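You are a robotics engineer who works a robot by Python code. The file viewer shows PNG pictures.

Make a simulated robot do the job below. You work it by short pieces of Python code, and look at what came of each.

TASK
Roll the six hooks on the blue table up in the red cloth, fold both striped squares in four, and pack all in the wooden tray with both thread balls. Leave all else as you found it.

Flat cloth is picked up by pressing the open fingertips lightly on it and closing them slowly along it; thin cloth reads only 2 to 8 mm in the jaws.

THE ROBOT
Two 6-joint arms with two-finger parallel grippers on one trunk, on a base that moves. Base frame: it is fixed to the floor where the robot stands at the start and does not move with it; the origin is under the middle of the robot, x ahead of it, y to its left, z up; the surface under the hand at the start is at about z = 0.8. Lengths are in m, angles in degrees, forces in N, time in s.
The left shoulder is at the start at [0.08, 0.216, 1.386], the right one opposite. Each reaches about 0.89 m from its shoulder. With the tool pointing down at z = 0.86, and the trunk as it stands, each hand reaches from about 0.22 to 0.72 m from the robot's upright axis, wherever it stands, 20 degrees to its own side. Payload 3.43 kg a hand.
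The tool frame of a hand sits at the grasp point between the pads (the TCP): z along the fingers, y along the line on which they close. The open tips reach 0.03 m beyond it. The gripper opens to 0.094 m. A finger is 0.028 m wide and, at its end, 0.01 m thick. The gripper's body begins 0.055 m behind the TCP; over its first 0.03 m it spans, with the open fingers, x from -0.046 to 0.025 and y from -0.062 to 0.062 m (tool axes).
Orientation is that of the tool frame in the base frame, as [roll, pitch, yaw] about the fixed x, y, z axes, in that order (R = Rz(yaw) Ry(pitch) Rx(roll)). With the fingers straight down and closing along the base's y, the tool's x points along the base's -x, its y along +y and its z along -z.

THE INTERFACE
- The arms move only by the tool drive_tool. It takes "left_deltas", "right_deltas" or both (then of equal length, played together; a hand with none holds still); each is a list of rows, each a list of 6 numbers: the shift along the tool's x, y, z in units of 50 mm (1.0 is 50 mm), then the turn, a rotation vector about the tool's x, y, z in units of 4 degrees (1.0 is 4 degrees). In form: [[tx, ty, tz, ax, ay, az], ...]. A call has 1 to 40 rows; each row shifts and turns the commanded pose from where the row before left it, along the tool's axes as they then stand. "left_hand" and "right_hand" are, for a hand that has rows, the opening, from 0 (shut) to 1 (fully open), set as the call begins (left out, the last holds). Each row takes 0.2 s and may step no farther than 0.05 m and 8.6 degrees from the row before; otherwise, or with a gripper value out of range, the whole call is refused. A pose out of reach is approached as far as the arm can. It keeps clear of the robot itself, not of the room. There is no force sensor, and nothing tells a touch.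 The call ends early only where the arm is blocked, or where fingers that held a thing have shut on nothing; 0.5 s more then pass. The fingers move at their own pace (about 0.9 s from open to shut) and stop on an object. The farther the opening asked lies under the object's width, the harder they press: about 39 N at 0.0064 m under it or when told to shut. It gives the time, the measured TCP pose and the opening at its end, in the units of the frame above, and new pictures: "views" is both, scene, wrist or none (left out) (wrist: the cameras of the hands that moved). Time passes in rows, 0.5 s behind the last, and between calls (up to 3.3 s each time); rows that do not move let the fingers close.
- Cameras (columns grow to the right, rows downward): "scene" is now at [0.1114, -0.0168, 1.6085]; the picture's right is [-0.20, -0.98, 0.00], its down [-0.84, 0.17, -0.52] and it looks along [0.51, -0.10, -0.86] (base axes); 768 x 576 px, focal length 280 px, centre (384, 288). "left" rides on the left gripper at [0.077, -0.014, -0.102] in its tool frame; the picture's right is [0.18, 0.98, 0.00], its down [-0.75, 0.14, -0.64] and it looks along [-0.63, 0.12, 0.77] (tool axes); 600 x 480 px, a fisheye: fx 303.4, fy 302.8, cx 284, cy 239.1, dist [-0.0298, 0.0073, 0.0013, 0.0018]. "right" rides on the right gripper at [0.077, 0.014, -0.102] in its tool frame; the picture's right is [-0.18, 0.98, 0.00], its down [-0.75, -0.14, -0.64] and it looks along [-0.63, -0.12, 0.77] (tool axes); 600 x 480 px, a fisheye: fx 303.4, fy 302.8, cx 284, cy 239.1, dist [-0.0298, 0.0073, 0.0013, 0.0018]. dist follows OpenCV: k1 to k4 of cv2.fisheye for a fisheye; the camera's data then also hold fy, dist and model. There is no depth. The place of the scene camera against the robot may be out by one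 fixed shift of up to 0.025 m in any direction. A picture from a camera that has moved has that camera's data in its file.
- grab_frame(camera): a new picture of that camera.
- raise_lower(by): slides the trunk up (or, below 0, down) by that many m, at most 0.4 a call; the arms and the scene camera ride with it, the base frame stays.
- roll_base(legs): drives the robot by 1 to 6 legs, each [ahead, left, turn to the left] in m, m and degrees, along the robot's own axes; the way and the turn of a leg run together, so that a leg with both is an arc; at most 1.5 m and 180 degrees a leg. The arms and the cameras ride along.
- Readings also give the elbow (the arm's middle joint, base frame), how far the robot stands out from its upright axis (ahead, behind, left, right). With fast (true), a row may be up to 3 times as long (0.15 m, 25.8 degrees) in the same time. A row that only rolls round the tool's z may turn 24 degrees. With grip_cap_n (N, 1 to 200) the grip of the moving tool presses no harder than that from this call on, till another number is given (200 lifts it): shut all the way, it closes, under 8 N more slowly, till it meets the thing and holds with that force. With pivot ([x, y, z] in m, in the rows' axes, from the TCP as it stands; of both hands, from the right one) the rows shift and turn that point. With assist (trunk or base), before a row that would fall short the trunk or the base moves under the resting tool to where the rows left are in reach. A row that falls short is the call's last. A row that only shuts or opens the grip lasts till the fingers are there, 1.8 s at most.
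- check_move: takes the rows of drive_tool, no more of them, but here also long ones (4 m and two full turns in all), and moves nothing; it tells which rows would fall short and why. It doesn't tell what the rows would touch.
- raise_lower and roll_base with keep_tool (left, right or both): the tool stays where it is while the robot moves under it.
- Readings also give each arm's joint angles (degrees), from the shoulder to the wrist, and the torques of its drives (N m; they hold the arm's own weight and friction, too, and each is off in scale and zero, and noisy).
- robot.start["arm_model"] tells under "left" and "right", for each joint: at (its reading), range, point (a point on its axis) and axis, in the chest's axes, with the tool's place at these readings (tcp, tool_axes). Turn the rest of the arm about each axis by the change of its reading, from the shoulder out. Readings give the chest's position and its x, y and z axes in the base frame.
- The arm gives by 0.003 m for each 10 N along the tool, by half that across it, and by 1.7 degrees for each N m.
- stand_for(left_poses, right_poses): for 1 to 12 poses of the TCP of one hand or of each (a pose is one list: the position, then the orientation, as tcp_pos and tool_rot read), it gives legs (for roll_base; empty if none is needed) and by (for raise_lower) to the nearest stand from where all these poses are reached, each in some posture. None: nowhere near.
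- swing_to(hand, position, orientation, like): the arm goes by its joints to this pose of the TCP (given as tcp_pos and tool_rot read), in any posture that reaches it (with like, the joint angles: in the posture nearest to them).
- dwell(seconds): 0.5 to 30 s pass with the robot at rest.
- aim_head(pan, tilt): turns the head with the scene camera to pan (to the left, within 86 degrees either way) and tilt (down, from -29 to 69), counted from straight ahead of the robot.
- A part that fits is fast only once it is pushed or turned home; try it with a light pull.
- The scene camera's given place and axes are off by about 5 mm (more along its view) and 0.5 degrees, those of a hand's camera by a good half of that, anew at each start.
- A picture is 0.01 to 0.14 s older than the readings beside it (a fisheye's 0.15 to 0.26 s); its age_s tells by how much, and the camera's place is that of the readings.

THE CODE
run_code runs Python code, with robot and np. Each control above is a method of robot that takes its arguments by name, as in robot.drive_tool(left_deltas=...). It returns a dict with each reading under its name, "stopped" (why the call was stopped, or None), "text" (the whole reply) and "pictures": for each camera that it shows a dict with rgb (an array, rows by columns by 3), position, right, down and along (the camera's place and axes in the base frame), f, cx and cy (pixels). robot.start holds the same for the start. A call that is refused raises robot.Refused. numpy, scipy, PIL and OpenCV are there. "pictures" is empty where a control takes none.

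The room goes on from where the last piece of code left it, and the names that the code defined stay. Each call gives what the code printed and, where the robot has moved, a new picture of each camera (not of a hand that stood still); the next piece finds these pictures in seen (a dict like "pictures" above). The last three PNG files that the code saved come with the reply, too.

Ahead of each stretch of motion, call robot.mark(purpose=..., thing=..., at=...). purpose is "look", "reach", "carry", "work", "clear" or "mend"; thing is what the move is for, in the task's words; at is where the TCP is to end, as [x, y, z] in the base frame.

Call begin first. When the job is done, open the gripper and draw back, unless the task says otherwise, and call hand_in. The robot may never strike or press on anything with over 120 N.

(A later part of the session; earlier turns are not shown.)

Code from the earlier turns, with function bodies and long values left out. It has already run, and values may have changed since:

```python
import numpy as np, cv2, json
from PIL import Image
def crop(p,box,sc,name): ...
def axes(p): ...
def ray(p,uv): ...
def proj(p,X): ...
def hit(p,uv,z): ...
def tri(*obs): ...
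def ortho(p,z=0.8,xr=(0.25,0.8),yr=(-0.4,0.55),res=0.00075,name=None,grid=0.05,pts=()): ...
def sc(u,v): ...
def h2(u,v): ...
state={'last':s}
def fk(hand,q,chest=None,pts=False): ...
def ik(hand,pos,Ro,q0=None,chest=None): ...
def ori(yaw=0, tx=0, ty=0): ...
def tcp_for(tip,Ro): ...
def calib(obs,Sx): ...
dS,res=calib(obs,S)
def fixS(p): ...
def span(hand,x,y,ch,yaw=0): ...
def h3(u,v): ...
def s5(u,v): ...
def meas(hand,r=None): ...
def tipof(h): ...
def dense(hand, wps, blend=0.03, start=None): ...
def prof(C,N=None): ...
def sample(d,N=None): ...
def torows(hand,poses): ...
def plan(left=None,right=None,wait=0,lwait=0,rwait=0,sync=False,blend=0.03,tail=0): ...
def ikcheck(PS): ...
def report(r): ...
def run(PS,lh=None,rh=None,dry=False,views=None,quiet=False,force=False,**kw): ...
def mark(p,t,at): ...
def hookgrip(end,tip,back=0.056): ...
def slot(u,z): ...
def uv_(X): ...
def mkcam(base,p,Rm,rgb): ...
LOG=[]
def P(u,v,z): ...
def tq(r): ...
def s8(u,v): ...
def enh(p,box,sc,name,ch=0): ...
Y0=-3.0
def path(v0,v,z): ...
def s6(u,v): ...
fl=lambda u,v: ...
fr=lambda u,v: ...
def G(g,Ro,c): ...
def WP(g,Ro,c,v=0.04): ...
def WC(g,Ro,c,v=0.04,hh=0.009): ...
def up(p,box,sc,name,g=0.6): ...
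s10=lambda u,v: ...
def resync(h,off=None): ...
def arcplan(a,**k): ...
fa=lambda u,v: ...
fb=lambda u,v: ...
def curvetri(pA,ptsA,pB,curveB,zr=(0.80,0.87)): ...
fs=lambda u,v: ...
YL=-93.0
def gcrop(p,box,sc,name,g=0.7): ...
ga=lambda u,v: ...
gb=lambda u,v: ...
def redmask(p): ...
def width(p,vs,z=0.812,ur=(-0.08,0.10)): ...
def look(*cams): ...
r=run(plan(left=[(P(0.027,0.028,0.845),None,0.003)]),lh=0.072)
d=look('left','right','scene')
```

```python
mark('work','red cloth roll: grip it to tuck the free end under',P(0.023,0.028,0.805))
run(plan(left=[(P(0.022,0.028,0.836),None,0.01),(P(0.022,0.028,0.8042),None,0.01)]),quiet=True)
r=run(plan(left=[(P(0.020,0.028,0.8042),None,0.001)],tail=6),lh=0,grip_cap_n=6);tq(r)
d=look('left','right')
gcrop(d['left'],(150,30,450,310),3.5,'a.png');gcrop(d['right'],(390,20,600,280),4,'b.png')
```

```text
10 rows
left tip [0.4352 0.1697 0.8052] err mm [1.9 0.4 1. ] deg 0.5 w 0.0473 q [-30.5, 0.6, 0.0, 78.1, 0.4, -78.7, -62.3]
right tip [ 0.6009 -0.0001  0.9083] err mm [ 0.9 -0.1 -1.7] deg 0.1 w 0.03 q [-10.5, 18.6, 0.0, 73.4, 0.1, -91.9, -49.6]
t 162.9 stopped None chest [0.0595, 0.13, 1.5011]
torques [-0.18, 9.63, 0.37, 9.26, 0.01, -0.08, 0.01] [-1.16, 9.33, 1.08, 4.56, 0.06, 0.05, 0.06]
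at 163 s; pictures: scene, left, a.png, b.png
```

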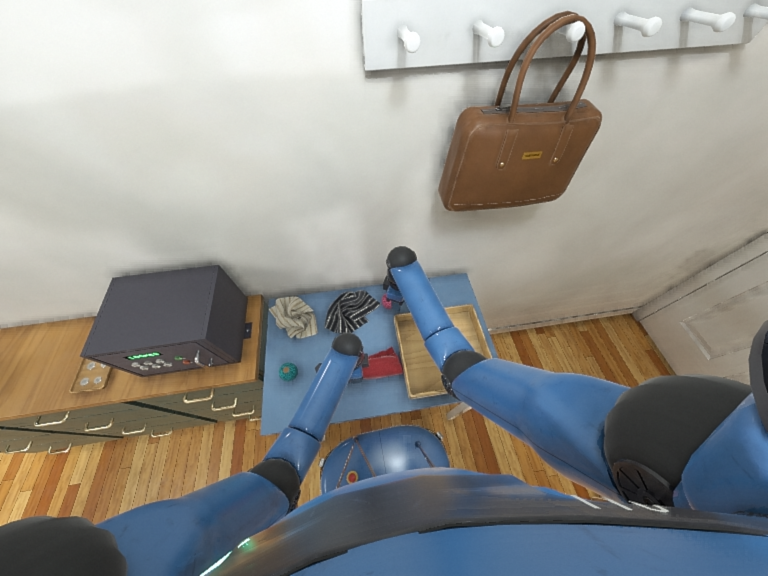

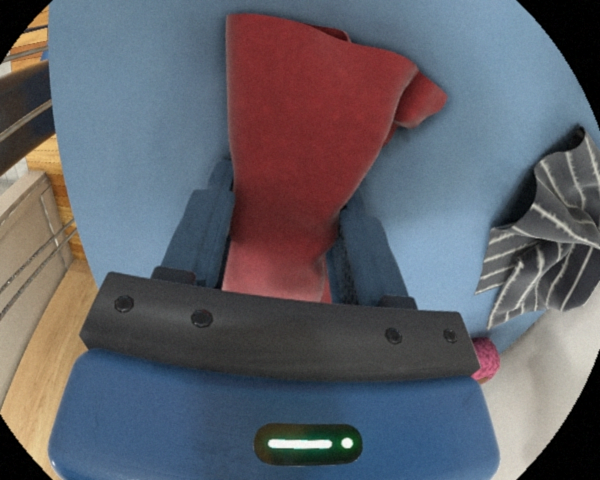

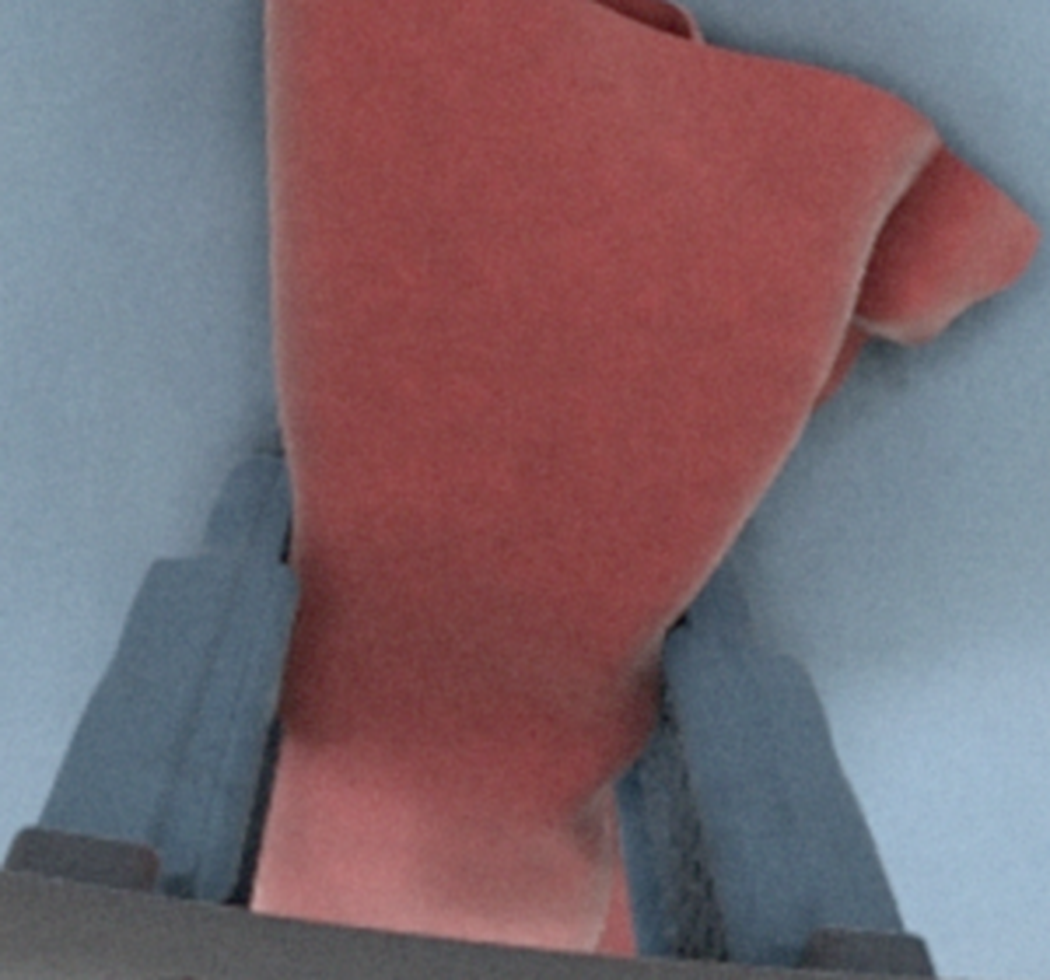

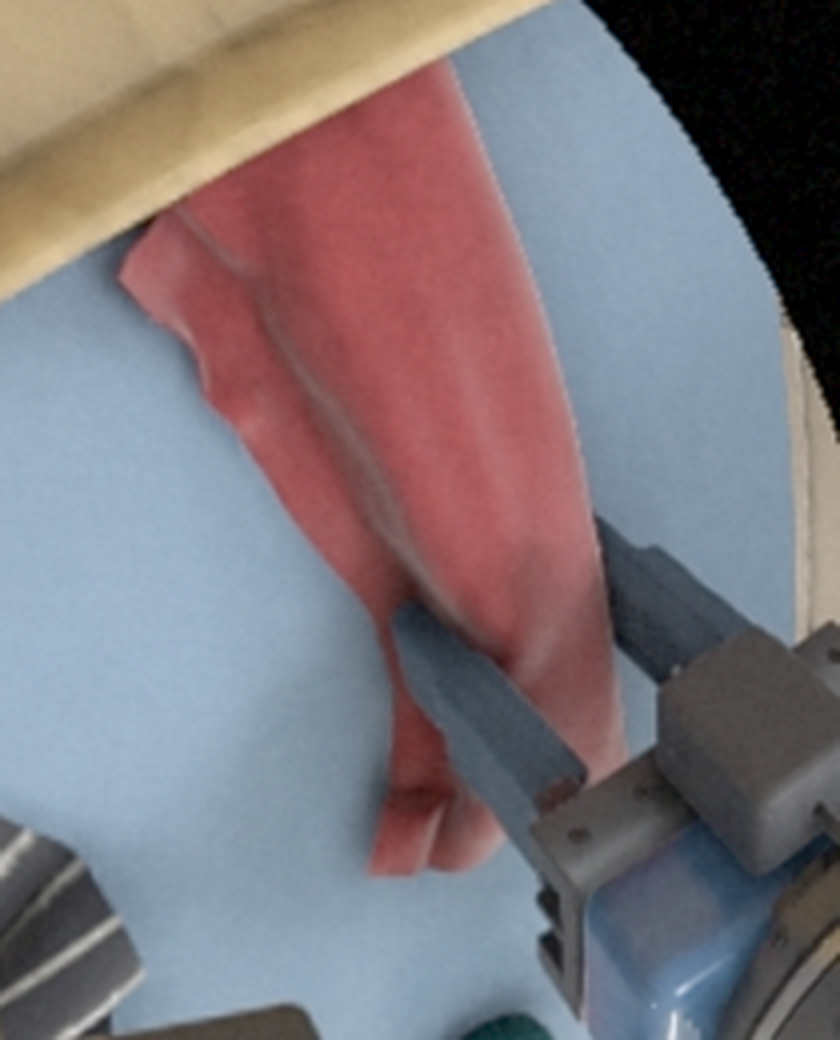

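```python
mark('work','red cloth roll: lift it so the free end hangs',P(0.0,0.03,0.84))
r=run(plan(left=[(P(0.020,0.030,0.82),None,0.006),(P(0.005,0.032,0.842),None,0.008)],blend=0.008));tq(r)
d=look('left','right','scene')
gcrop(d['left'],(150,0,470,310),3.2,'a.png');gcrop(d['right'],(390,20,600,280),4,'b.png');crop(d['scene'],(300,320,420,410),9,'c.png')
```

```text
7 rows
left tip [0.4206 0.1744 0.8428] err mm [2.1 0.3 0.8] deg 0.6 w 0.0479 q [-31.0, -3.3, 0.0, 89.3, 0.4, -86.2, -61.7]
right tip [0.6009 0.     0.9083] err mm [ 0.9 -0.  -1.7] deg 0.1 w 0.03 q [-10.5, 18.6, 0.0, 73.4, 0.1, -92.0, -49.6]
t 165.1 stopped None chest [0.0595, 0.1301, 1.5011]
torques [-0.37, 10.22, 0.28, 10.38, -0.03, -0.03, 0.06] [-1.38, 8.96, 0.66, 4.71, 0.08, 0.11, -0.05]
at 165 s; pictures: scene, left, a.png, b.png, c.png
```

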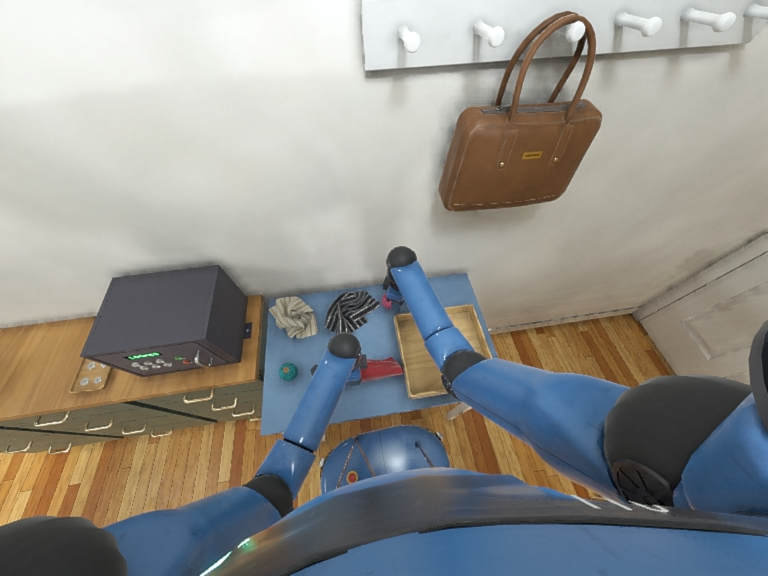

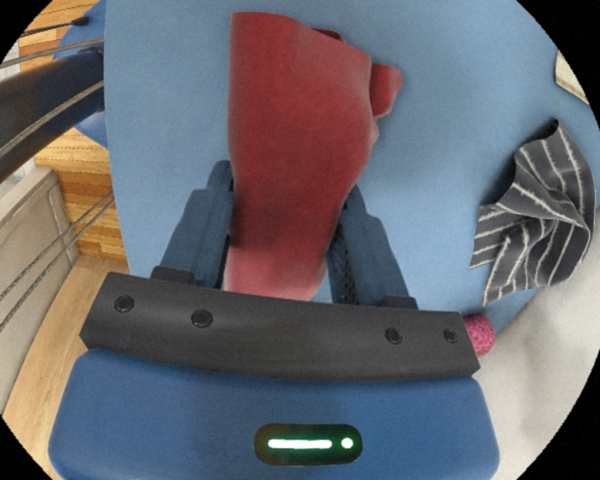

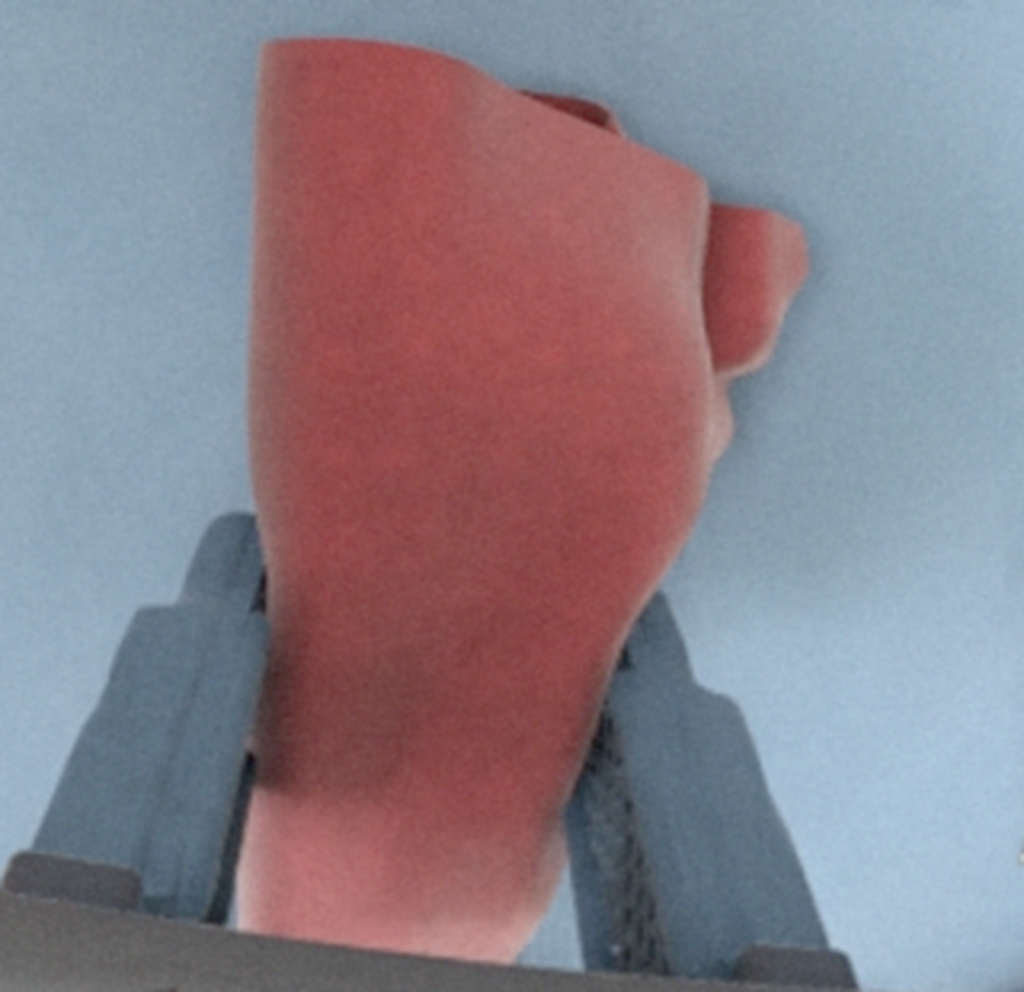

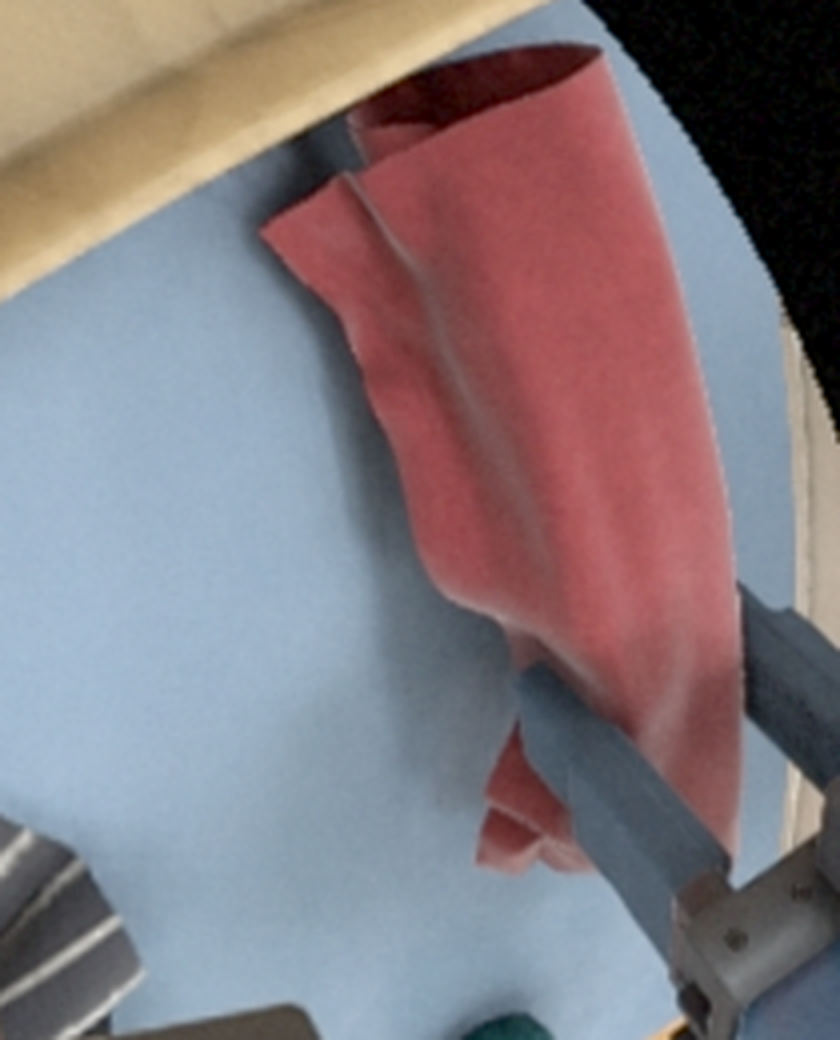

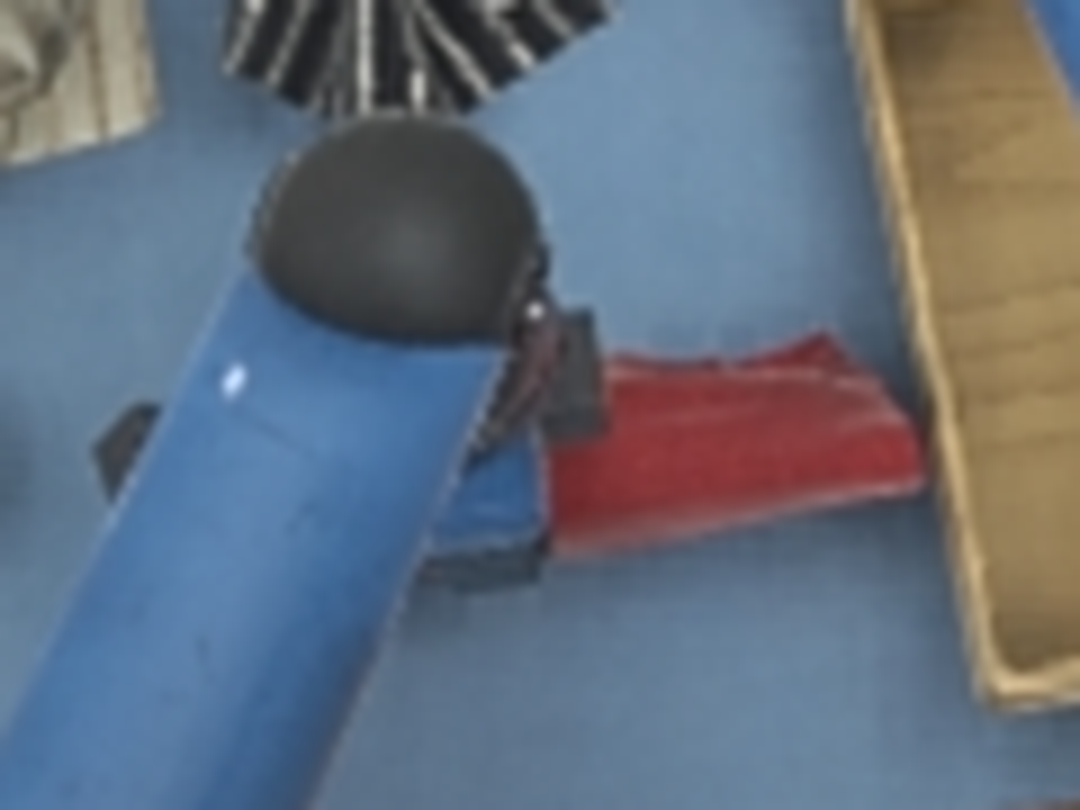

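```python
X,e=tri((d['right'],(541,32)),(fixS(d['scene']),(402.3,373.4)));print('right end',uv_(X),e)
mark('work','red cloth roll: set it down on its free end',P(-0.062,0.034,0.805))
v=0.034
r=run(plan(left=[(P(-0.045,v,0.862),ori(YL,20),0.015),(P(-0.083,v,0.856),ori(YL,35),0.015),(P(-0.076,v,0.836),ori(YL,35),0.008),(P(-0.058,v,0.8228),ori(YL,35),0.008),(P(-0.061,v,0.8135),ori(YL,18),0.006),(P(-0.063,v,0.8048),ori(YL,0),0.006)],blend=0.005));tq(r)
d=look('left','right','scene')
gcrop(d['left'],(150,0,470,310),3.2,'a.png');crop(d['scene'],(300,340,420,430),9,'c.png')
```

```text
right end [-0.0207 -0.1137  0.8564] [0.00025969127667912155, 0.000259691276679062]
17 rows
left tip [0.3533 0.1802 0.8597] err mm [15.9  0.5 51.7] deg 26.7 w 0.0333 q [-27.3, 1.6, 0.0, 82.4, 12.7, -107.5, -64.4]
right tip [ 0.601  -0.0001  0.9082] err mm [ 1.  -0.1 -1.8] deg 0.1 w 0.03 q [-10.5, 18.6, 0.0, 73.4, 0.1, -91.9, -49.6]
t 166.7 stopped stopped in row 6 (left hand): the held thing left the tool; the commanded pose is now the measured one chest [0.0598, 0.13, 1.5011]
t: 166.7
left_tcp_pos: [0.3668, 0.1803, 0.8865]
left_tool_rot: [-153.3, 1.6, 87.4]
left_grip_width: 0.0333
left_joint angles: [-27.3, 1.6, 0.0, 82.4, 12.7, -107.5, -64.4]
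left_joint torques: [-0.27, 10.58, 0.41, 9.86, 0.22, -0.33, 0.03]
left_elbow: [0.181, 0.324, 1.14]
right_tcp_pos: [0.601, -0.0001, 0.9382]
right_tool_rot: [-180.0, 0.1, -119.9]
right_grip_width: 0.03
right_joint angles: [-10.5, 18.6, 0.0, 73.4, 0.1, -91.9, -49.6]
right_joint torques: [-0.95, 8.9, 0.98, 4.83, 0.0, 0.04, -0.04]
right_elbow: [0.287, -0.058, 1.17]
left joints allow a turn about the tool's z of: [100.0, -230.0]
tr
Traceback (most recent call last):
  File "code87", line 5, in <module>
    r=run(plan(left=[(P(-0.045,v,0.862),ori(YL,20),0.015),(P(-0.083,v,0.856),ori(YL,35),0.015),(P(-0.076,v,0.836),ori(YL,35),0.008),(P(-0.058,v,0.8228),ori(YL,35),0.008),(P(-0.061,v,0.8135),ori(YL,18),0.006),(P(-0.063,v,0.8048),ori(YL,0),0.006)],blend=0.005));tq(r)
  File "code9", line 82, in run
    raise RuntimeError('stopped')
RuntimeError: stopped
at 167 s; pictures: scene, left
```

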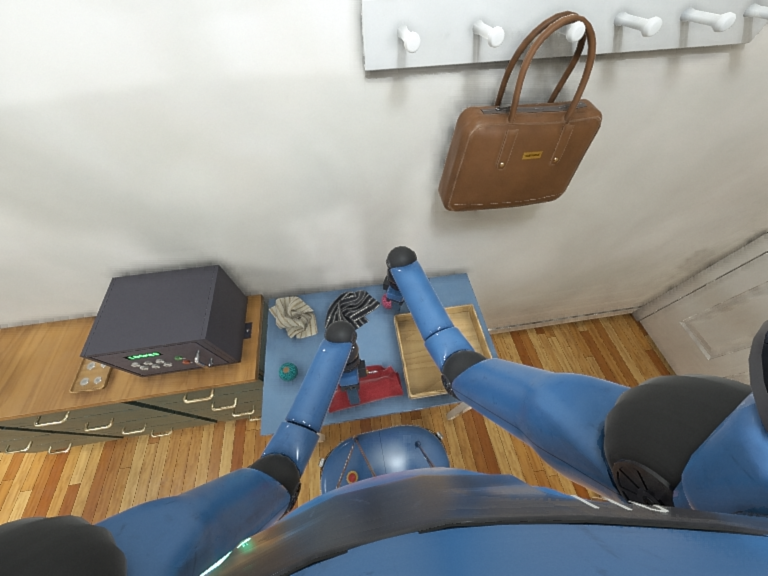

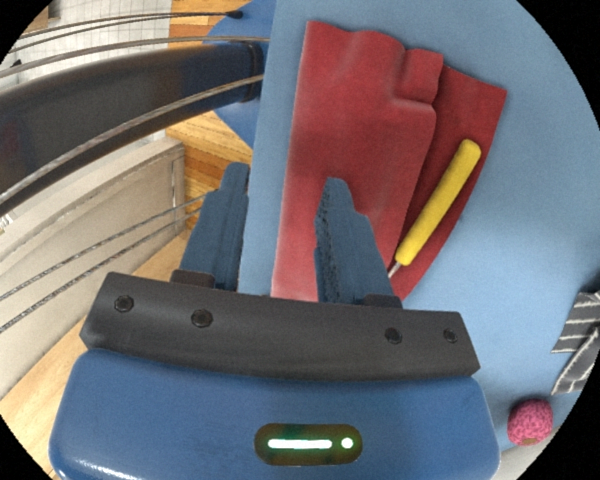

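```python
resync('left')
d=look('left','right','scene')
gcrop(d['left'],(250,0,530,330),3.2,'a.png');gcrop(d['right'],(400,0,600,260),4,'b.png');crop(d['scene'],(300,340,420,430),10,'c.png')
```

```text
at 168 s; pictures: a.png, b.png, c.png
```

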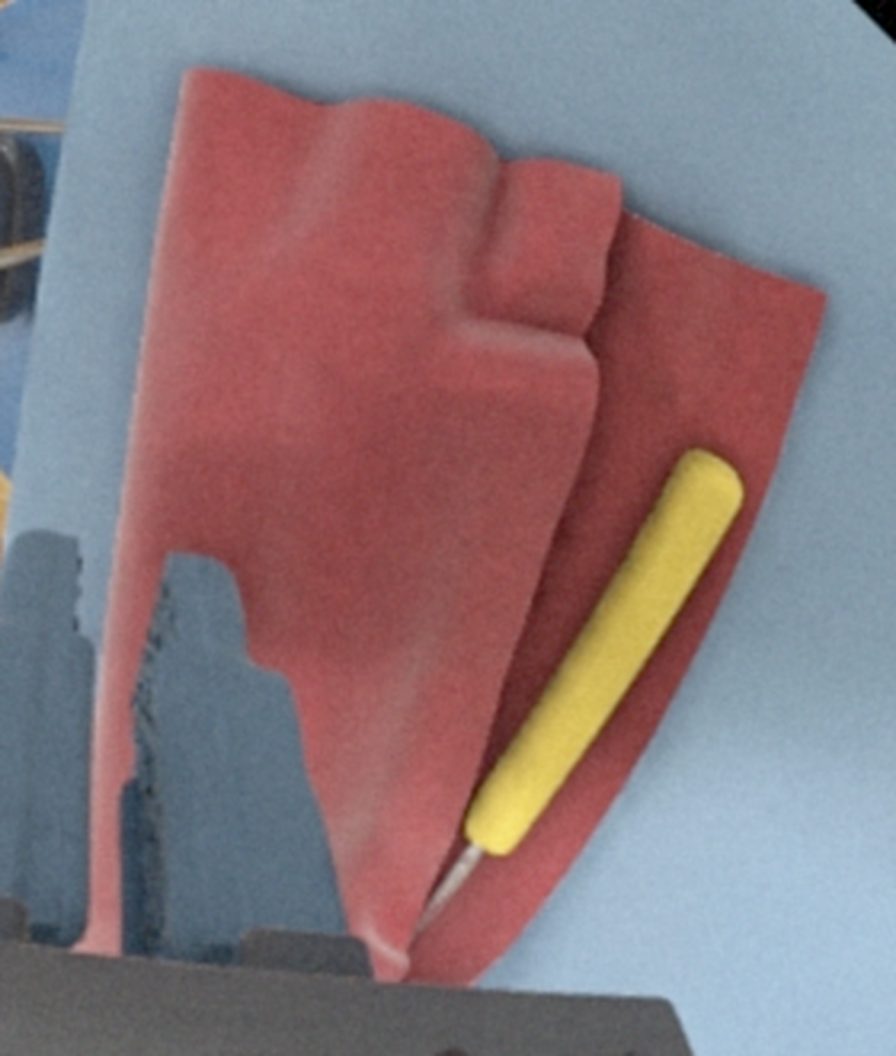

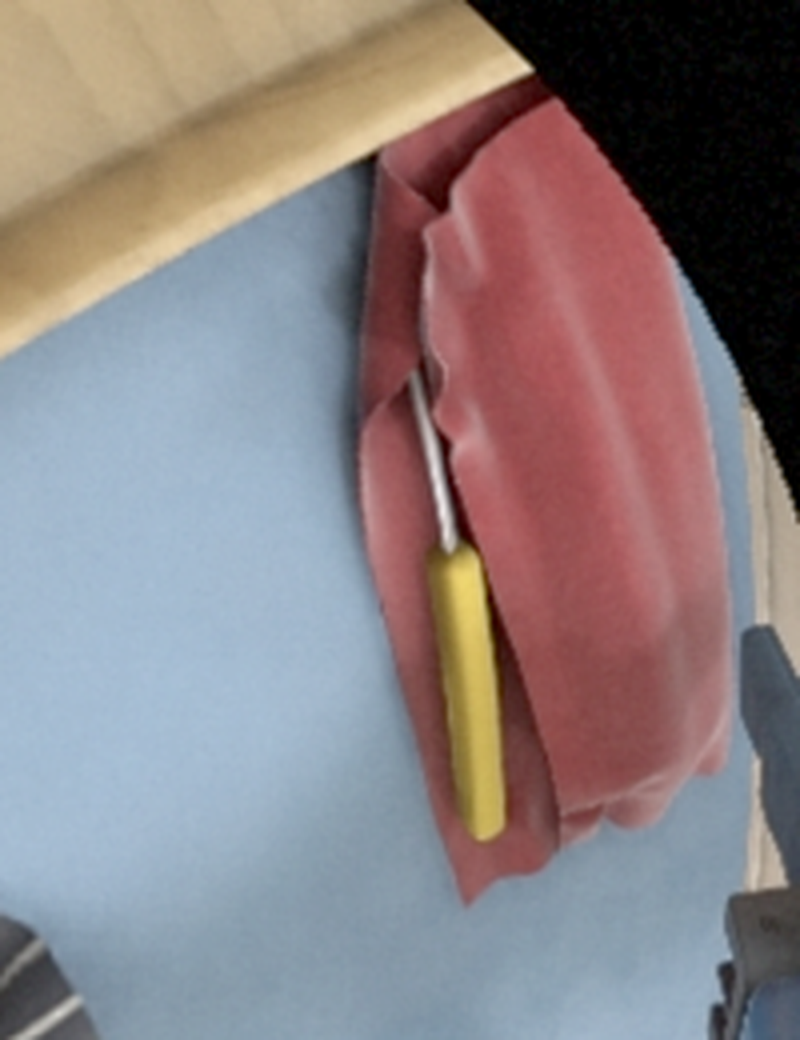

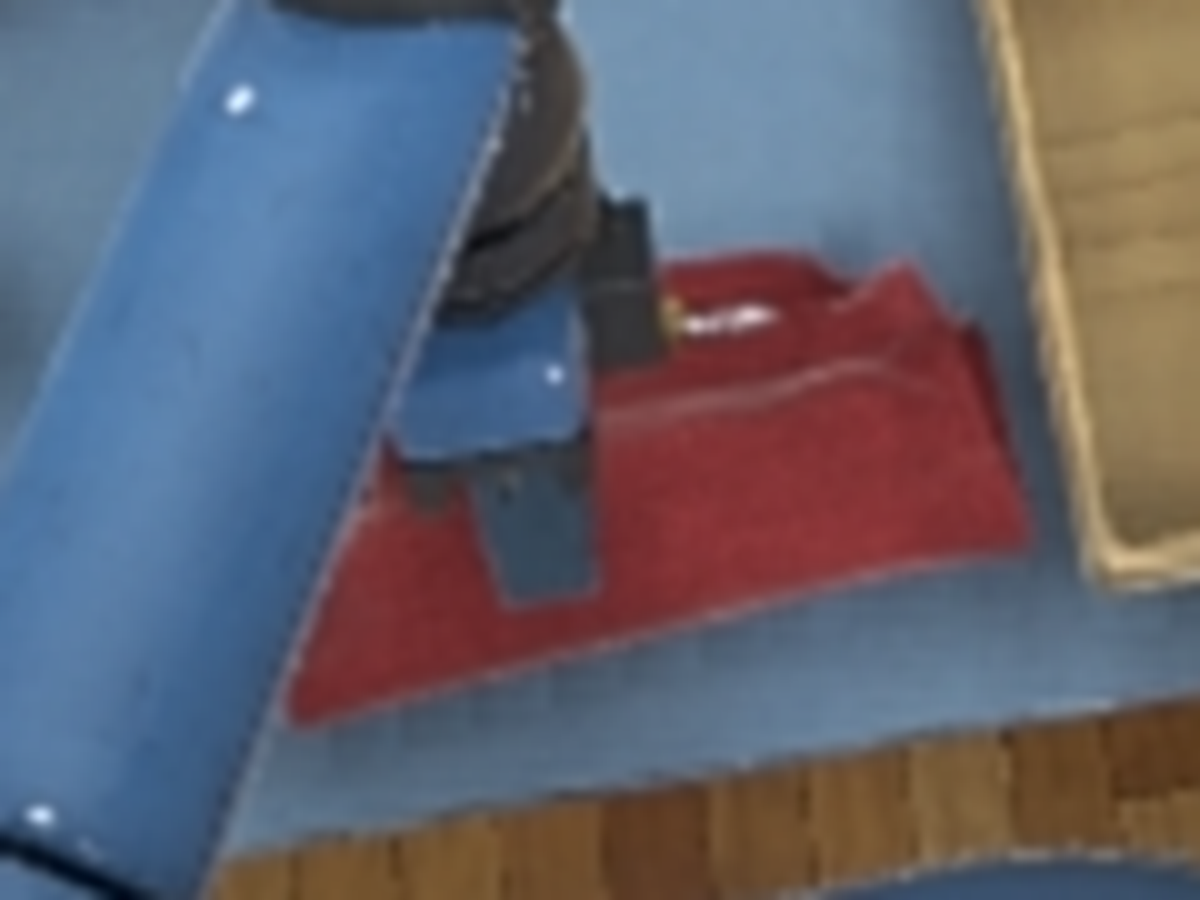

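```python
Lx,Rx,Sx=d['left'],d['right'],fixS(d['scene'])
ga=lambda u,v:(250+u/3.2-.34,v/3.2-.34);gb=lambda u,v:(400+u/4-.375,v/4-.375)
for n,a,b in[('far-left corner',(826,294),(468,906)),('yellow end',(713,462),(484,832)),('yellow neck',(478,848),(452,550)),('near fold left',(186,70),(722,772)),('hem left corner',(620,180),(562,838))]:
    X,e=tri((Lx,ga(*a)),(Rx,gb(*b)));print(n,uv_(X),np.round(e,4))
fs=lambda u,v:(300+u/10-.45,340+v/10-.45)
for n,q,z in[('near L',(293,725),.805),('near R',(1030,545),.805),('far R',(975,322),.81),('hem R corner',(905,260),.83),('far bulge',(800,255),.81)]: print(n,uv_(hit(Sx,fs(*q),z)))
mark('mend','red cloth: lay it out again',P(0.03,0.10,0.87))
r=run(plan(left=[(P(-0.03,0.07,0.885),ori(-70,10)),(P(0.05,0.10,0.875),ori(Y0))],right=[(P(0.07,-0.085,0.89),ori(Y0))],sync=True),lh=0.021,rh=0.021)
```

```text
far-left corner [0.028  0.1201 0.8083] [0.0019 0.0019]
yellow end [0.0208 0.0843 0.8144] [0.0007 0.0007]
yellow neck [ 0.015 -0.012  0.815] [0.0012 0.0012]
near fold left [-0.0828  0.119   0.8206] [0.0003 0.0003]
hem left corner [-0.0133  0.1212  0.8056] [0.004 0.004]
near L [-0.0886  0.122   0.805 ]
near R [-0.0712 -0.1084  0.805 ]
far R [-0.002 -0.103  0.81 ]
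hem R corner [ 0.0158 -0.0825  0.83  ]
far bulge [ 0.0281 -0.0501  0.81  ]
14 rows
left tip [0.4672 0.2402 0.876 ] err mm [-0.1  0.5  1. ] deg 0.2 w 0.0207 q [-17.9, -1.9, 0.0, 93.8, -0.1, -91.7, 15.0]
right tip [0.4779 0.0535 0.8887] err mm [ 0.4 -0.3 -1.3] deg 0.2 w 0.0213 q [-22.5, 1.4, 0.0, 92.4, -0.2, -93.6, 25.5]
t 171.7 stopped None chest [0.0595, 0.1301, 1.5011]
at 172 s; pictures: scene, right, left
```

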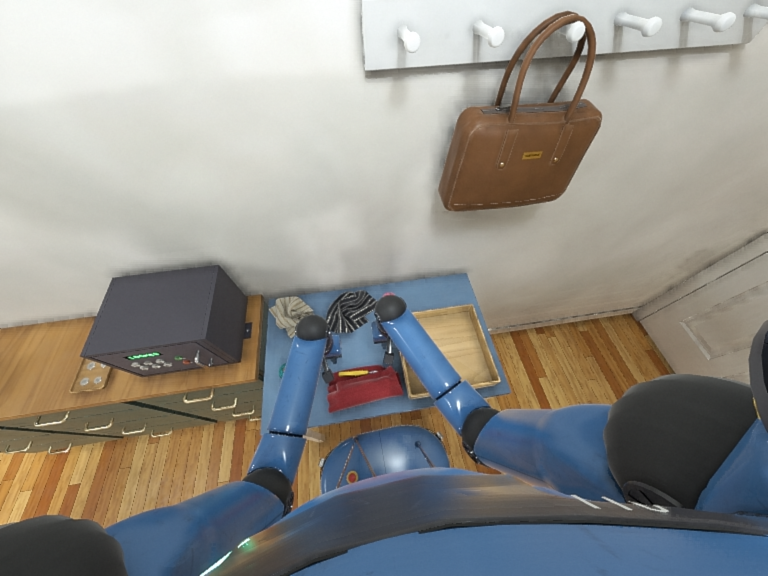

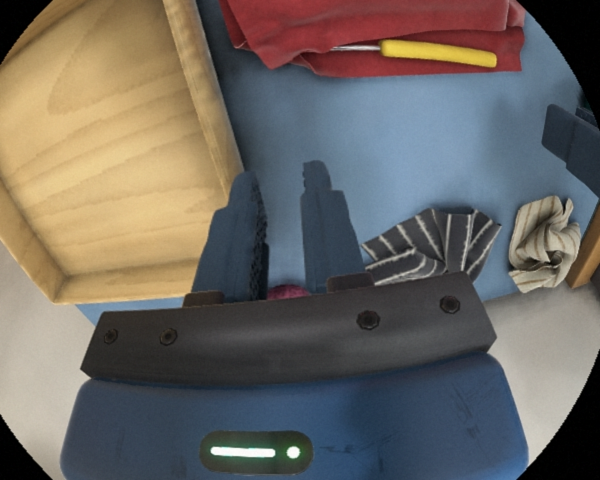

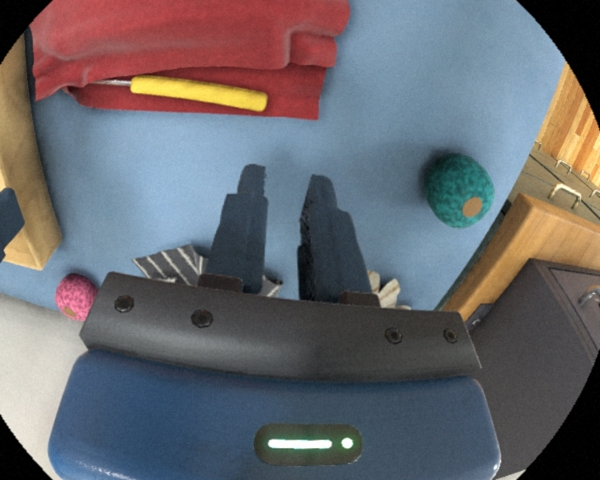

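```python
LOG.append(dict(seen));Lx=seen['left'];Rx=seen['right'];Sx=fixS(seen['scene'])
gcrop(Lx,(15,0,365,140),4,'a.png');gcrop(Rx,(205,0,545,110),4.2,'b.png');crop(Sx,(315,350,415,425),12,'c.png')
```

```text
at 172 s; pictures: a.png, b.png, c.png
```

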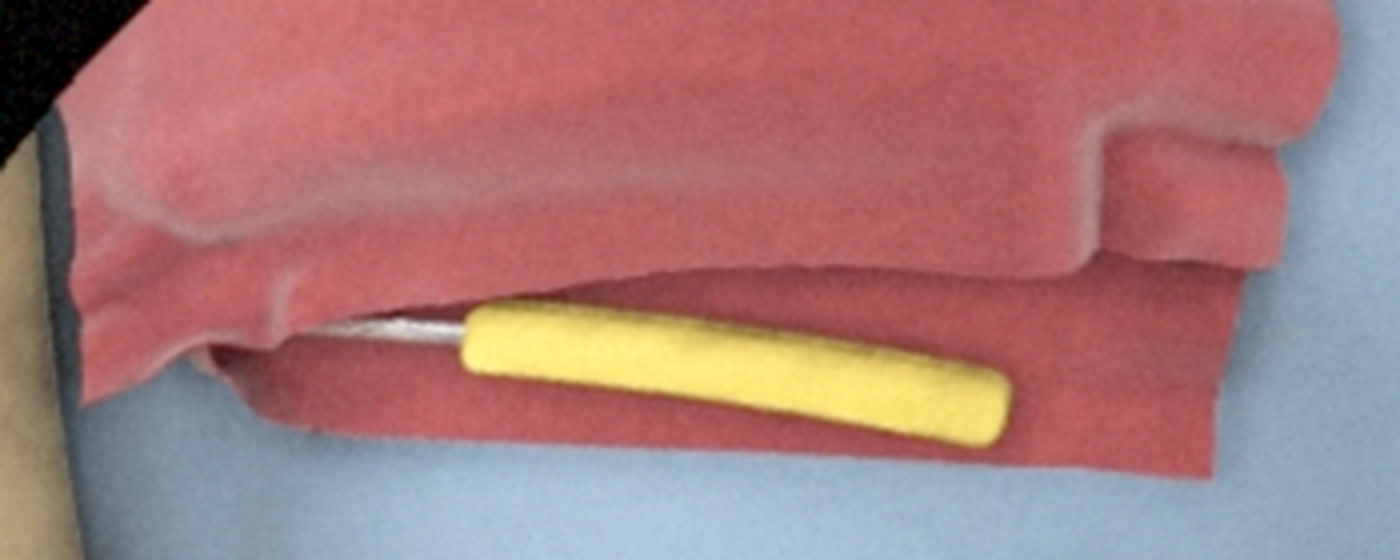

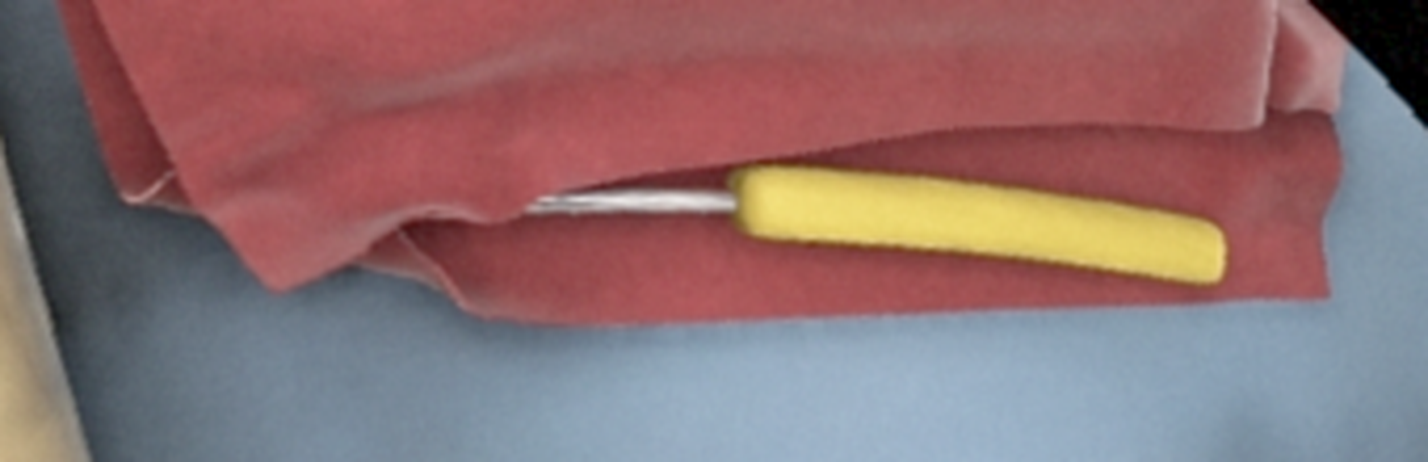

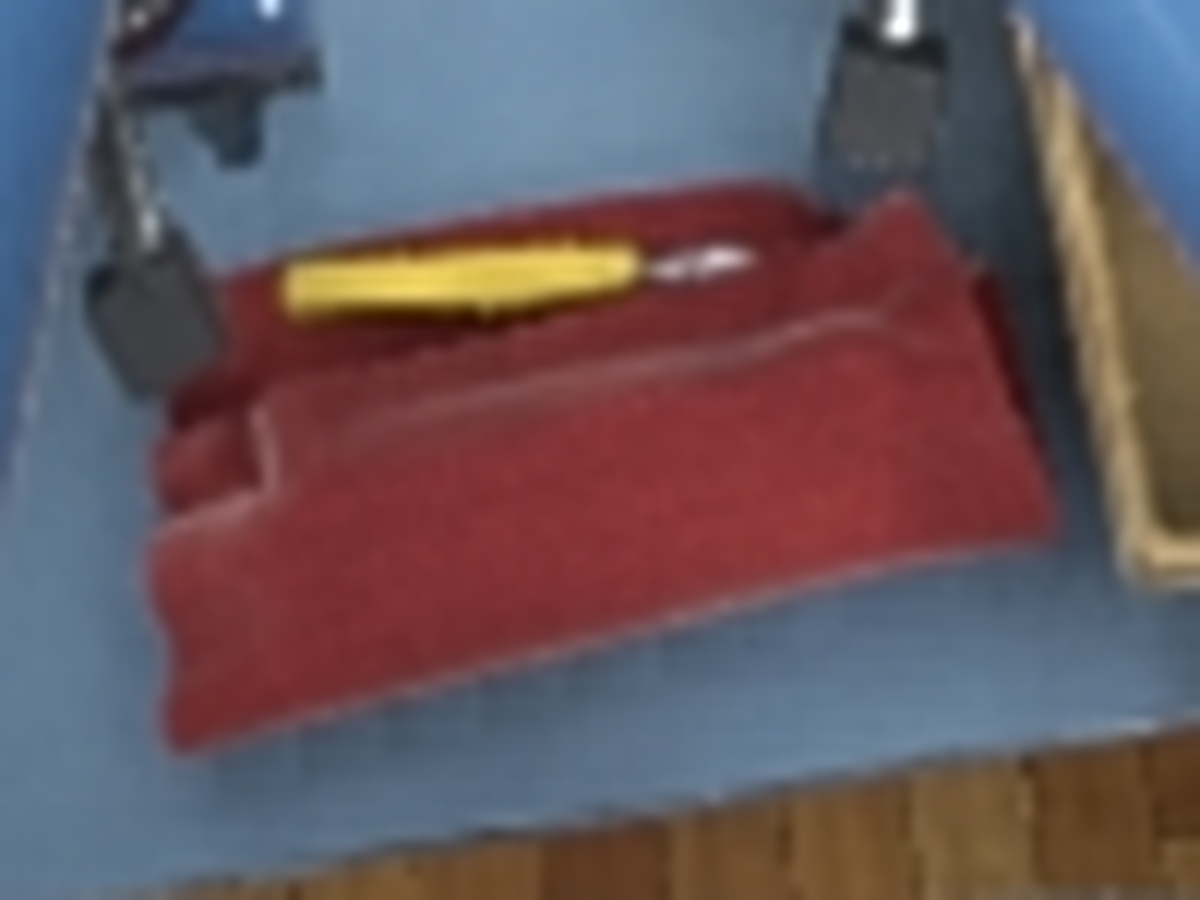

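```python
fa=lambda u,v:(15+u/4-.375,v/4-.375);fb=lambda u,v:(205+u/4.2-.38,v/4.2-.38)
print('edge L',[uv_(hit(Lx,fa(*q),0.802)) for q in[(1213,478),(1050,467),(700,450),(400,436)]])
print('edge R',[uv_(hit(Rx,fb(*q),0.802)) for q in[(1330,297),(900,312),(650,322),(520,322)]])
for n,a,b in[('L ridge hem',(1095,258),(1260,125)),('L hem corner',(1280,266),(1338,110)),('R hem corner',(82,405),(278,293)),('yellow end',(1003,410),(1222,252)),('yellow neck',(464,333),(738,203)),('R ridge hem',(278,345),(492,222))]:
    X,e=tri((Lx,fa(*a)),(Rx,fb(*b)));print(n,uv_(X),np.round(e,4))
```

```text
edge L [array([0.0306, 0.1214, 0.802 ]), array([0.0342, 0.0932, 0.802 ]), array([0.0393, 0.0311, 0.802 ]), array([ 0.0396, -0.0307,  0.802 ])]
edge R [array([0.027 , 0.1271, 0.802 ]), array([0.0347, 0.023 , 0.802 ]), array([ 0.0342, -0.0239,  0.802 ]), array([ 0.0318, -0.0463,  0.802 ])]
L ridge hem [-0.0068  0.0929  0.8189] [0.0005 0.0005]
L hem corner [-0.0119  0.122   0.8092] [0.0014 0.0014]
R hem corner [ 0.0183 -0.0825  0.8368] [0.0027 0.0027]
yellow end [0.0192 0.0835 0.8196] [0.0014 0.0014]
yellow neck [ 0.014  -0.0097  0.8159] [0.0018 0.0018]
R ridge hem [ 0.0146 -0.0493  0.8164] [0.0026 0.0026]
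at 172 s; pictures: none, as the robot has not moved
```

```python
import inspect
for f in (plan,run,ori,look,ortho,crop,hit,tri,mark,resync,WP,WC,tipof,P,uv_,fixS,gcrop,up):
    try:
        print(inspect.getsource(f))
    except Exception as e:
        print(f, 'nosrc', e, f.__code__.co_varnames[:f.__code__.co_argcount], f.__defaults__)
print(state.keys())
pics=look('scene','left','right')
print(type(pics))
```

```text
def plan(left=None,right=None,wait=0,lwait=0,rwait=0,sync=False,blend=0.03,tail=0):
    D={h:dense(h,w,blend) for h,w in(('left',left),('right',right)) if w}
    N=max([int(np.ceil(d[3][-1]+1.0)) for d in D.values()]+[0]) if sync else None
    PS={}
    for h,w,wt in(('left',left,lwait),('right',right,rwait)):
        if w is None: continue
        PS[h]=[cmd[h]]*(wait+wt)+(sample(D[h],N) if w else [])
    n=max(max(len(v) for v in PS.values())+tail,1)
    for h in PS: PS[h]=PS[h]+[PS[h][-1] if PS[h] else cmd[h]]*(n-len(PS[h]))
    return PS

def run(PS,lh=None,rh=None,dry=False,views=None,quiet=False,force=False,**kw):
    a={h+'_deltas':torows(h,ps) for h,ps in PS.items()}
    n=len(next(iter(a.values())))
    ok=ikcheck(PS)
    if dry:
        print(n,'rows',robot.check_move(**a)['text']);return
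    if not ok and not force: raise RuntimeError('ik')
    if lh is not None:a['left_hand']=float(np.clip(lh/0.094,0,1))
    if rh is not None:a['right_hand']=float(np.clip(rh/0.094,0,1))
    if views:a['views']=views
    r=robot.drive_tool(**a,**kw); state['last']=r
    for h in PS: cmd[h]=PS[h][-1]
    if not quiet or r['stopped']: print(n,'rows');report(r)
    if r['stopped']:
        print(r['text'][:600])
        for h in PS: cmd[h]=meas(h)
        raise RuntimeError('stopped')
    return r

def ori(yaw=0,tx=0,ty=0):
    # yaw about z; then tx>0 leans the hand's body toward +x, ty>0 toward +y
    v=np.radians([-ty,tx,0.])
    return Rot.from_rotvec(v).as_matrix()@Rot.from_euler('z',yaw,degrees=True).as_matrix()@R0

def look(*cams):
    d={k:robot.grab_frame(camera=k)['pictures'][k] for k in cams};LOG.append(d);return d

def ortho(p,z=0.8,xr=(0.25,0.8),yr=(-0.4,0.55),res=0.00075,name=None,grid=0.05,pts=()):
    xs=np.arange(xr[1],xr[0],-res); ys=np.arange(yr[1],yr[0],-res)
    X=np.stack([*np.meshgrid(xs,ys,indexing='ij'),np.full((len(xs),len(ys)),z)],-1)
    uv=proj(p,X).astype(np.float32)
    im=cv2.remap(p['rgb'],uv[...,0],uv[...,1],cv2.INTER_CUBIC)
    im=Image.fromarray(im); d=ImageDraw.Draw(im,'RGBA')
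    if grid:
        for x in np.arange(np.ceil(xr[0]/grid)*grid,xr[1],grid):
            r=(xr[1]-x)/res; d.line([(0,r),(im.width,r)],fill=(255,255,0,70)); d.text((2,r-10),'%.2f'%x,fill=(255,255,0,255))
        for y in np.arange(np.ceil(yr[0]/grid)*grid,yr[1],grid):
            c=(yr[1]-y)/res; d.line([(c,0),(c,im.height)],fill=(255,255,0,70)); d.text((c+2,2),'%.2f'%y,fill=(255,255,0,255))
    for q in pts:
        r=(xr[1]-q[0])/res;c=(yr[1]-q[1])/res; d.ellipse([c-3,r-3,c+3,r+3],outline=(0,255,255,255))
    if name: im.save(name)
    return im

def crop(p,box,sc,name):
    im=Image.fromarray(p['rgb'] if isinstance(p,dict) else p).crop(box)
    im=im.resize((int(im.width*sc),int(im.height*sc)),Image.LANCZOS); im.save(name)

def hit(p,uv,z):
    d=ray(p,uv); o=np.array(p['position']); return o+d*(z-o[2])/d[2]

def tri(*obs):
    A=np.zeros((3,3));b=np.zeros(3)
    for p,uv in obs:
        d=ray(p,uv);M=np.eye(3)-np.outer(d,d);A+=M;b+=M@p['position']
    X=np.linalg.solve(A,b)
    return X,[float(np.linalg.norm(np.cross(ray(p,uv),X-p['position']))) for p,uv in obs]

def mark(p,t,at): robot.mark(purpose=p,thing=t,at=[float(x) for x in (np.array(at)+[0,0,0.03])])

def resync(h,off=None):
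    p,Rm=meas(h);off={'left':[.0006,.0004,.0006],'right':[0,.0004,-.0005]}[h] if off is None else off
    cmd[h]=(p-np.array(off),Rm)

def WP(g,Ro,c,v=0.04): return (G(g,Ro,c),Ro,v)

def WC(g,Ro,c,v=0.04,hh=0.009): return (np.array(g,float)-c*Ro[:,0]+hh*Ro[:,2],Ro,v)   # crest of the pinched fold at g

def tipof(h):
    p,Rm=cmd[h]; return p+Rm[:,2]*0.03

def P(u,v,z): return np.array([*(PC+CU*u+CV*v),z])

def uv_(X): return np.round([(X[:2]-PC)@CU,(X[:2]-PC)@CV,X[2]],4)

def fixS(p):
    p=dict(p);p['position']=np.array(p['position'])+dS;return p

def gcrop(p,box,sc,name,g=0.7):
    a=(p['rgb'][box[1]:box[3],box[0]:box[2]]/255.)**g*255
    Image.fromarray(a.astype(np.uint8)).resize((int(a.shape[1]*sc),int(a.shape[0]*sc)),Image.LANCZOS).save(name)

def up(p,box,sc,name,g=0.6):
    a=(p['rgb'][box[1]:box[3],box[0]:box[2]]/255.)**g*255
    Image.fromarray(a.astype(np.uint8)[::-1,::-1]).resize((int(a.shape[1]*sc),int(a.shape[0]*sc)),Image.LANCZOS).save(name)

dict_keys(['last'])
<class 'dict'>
at 172 s; pictures: none, as the robot has not moved
```

```python
S=fixS(pics['scene'])
Image.fromarray(pics['scene']['rgb']).resize((1152,864),Image.LANCZOS).save('s.png')
up(pics['left'],(0,0,600,480),1.7,'l.png',0.8)
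up(pics['right'],(0,0,600,480),1.7,'r.png',0.8)
print(S['position'],S['along'],dS)
```

```text
[0.1819 0.1291 1.7265] [ 0.5056 -0.1047 -0.8564] [0.0114 0.0158 0.0029]
at 172 s; pictures: s.png, l.png, r.png
```

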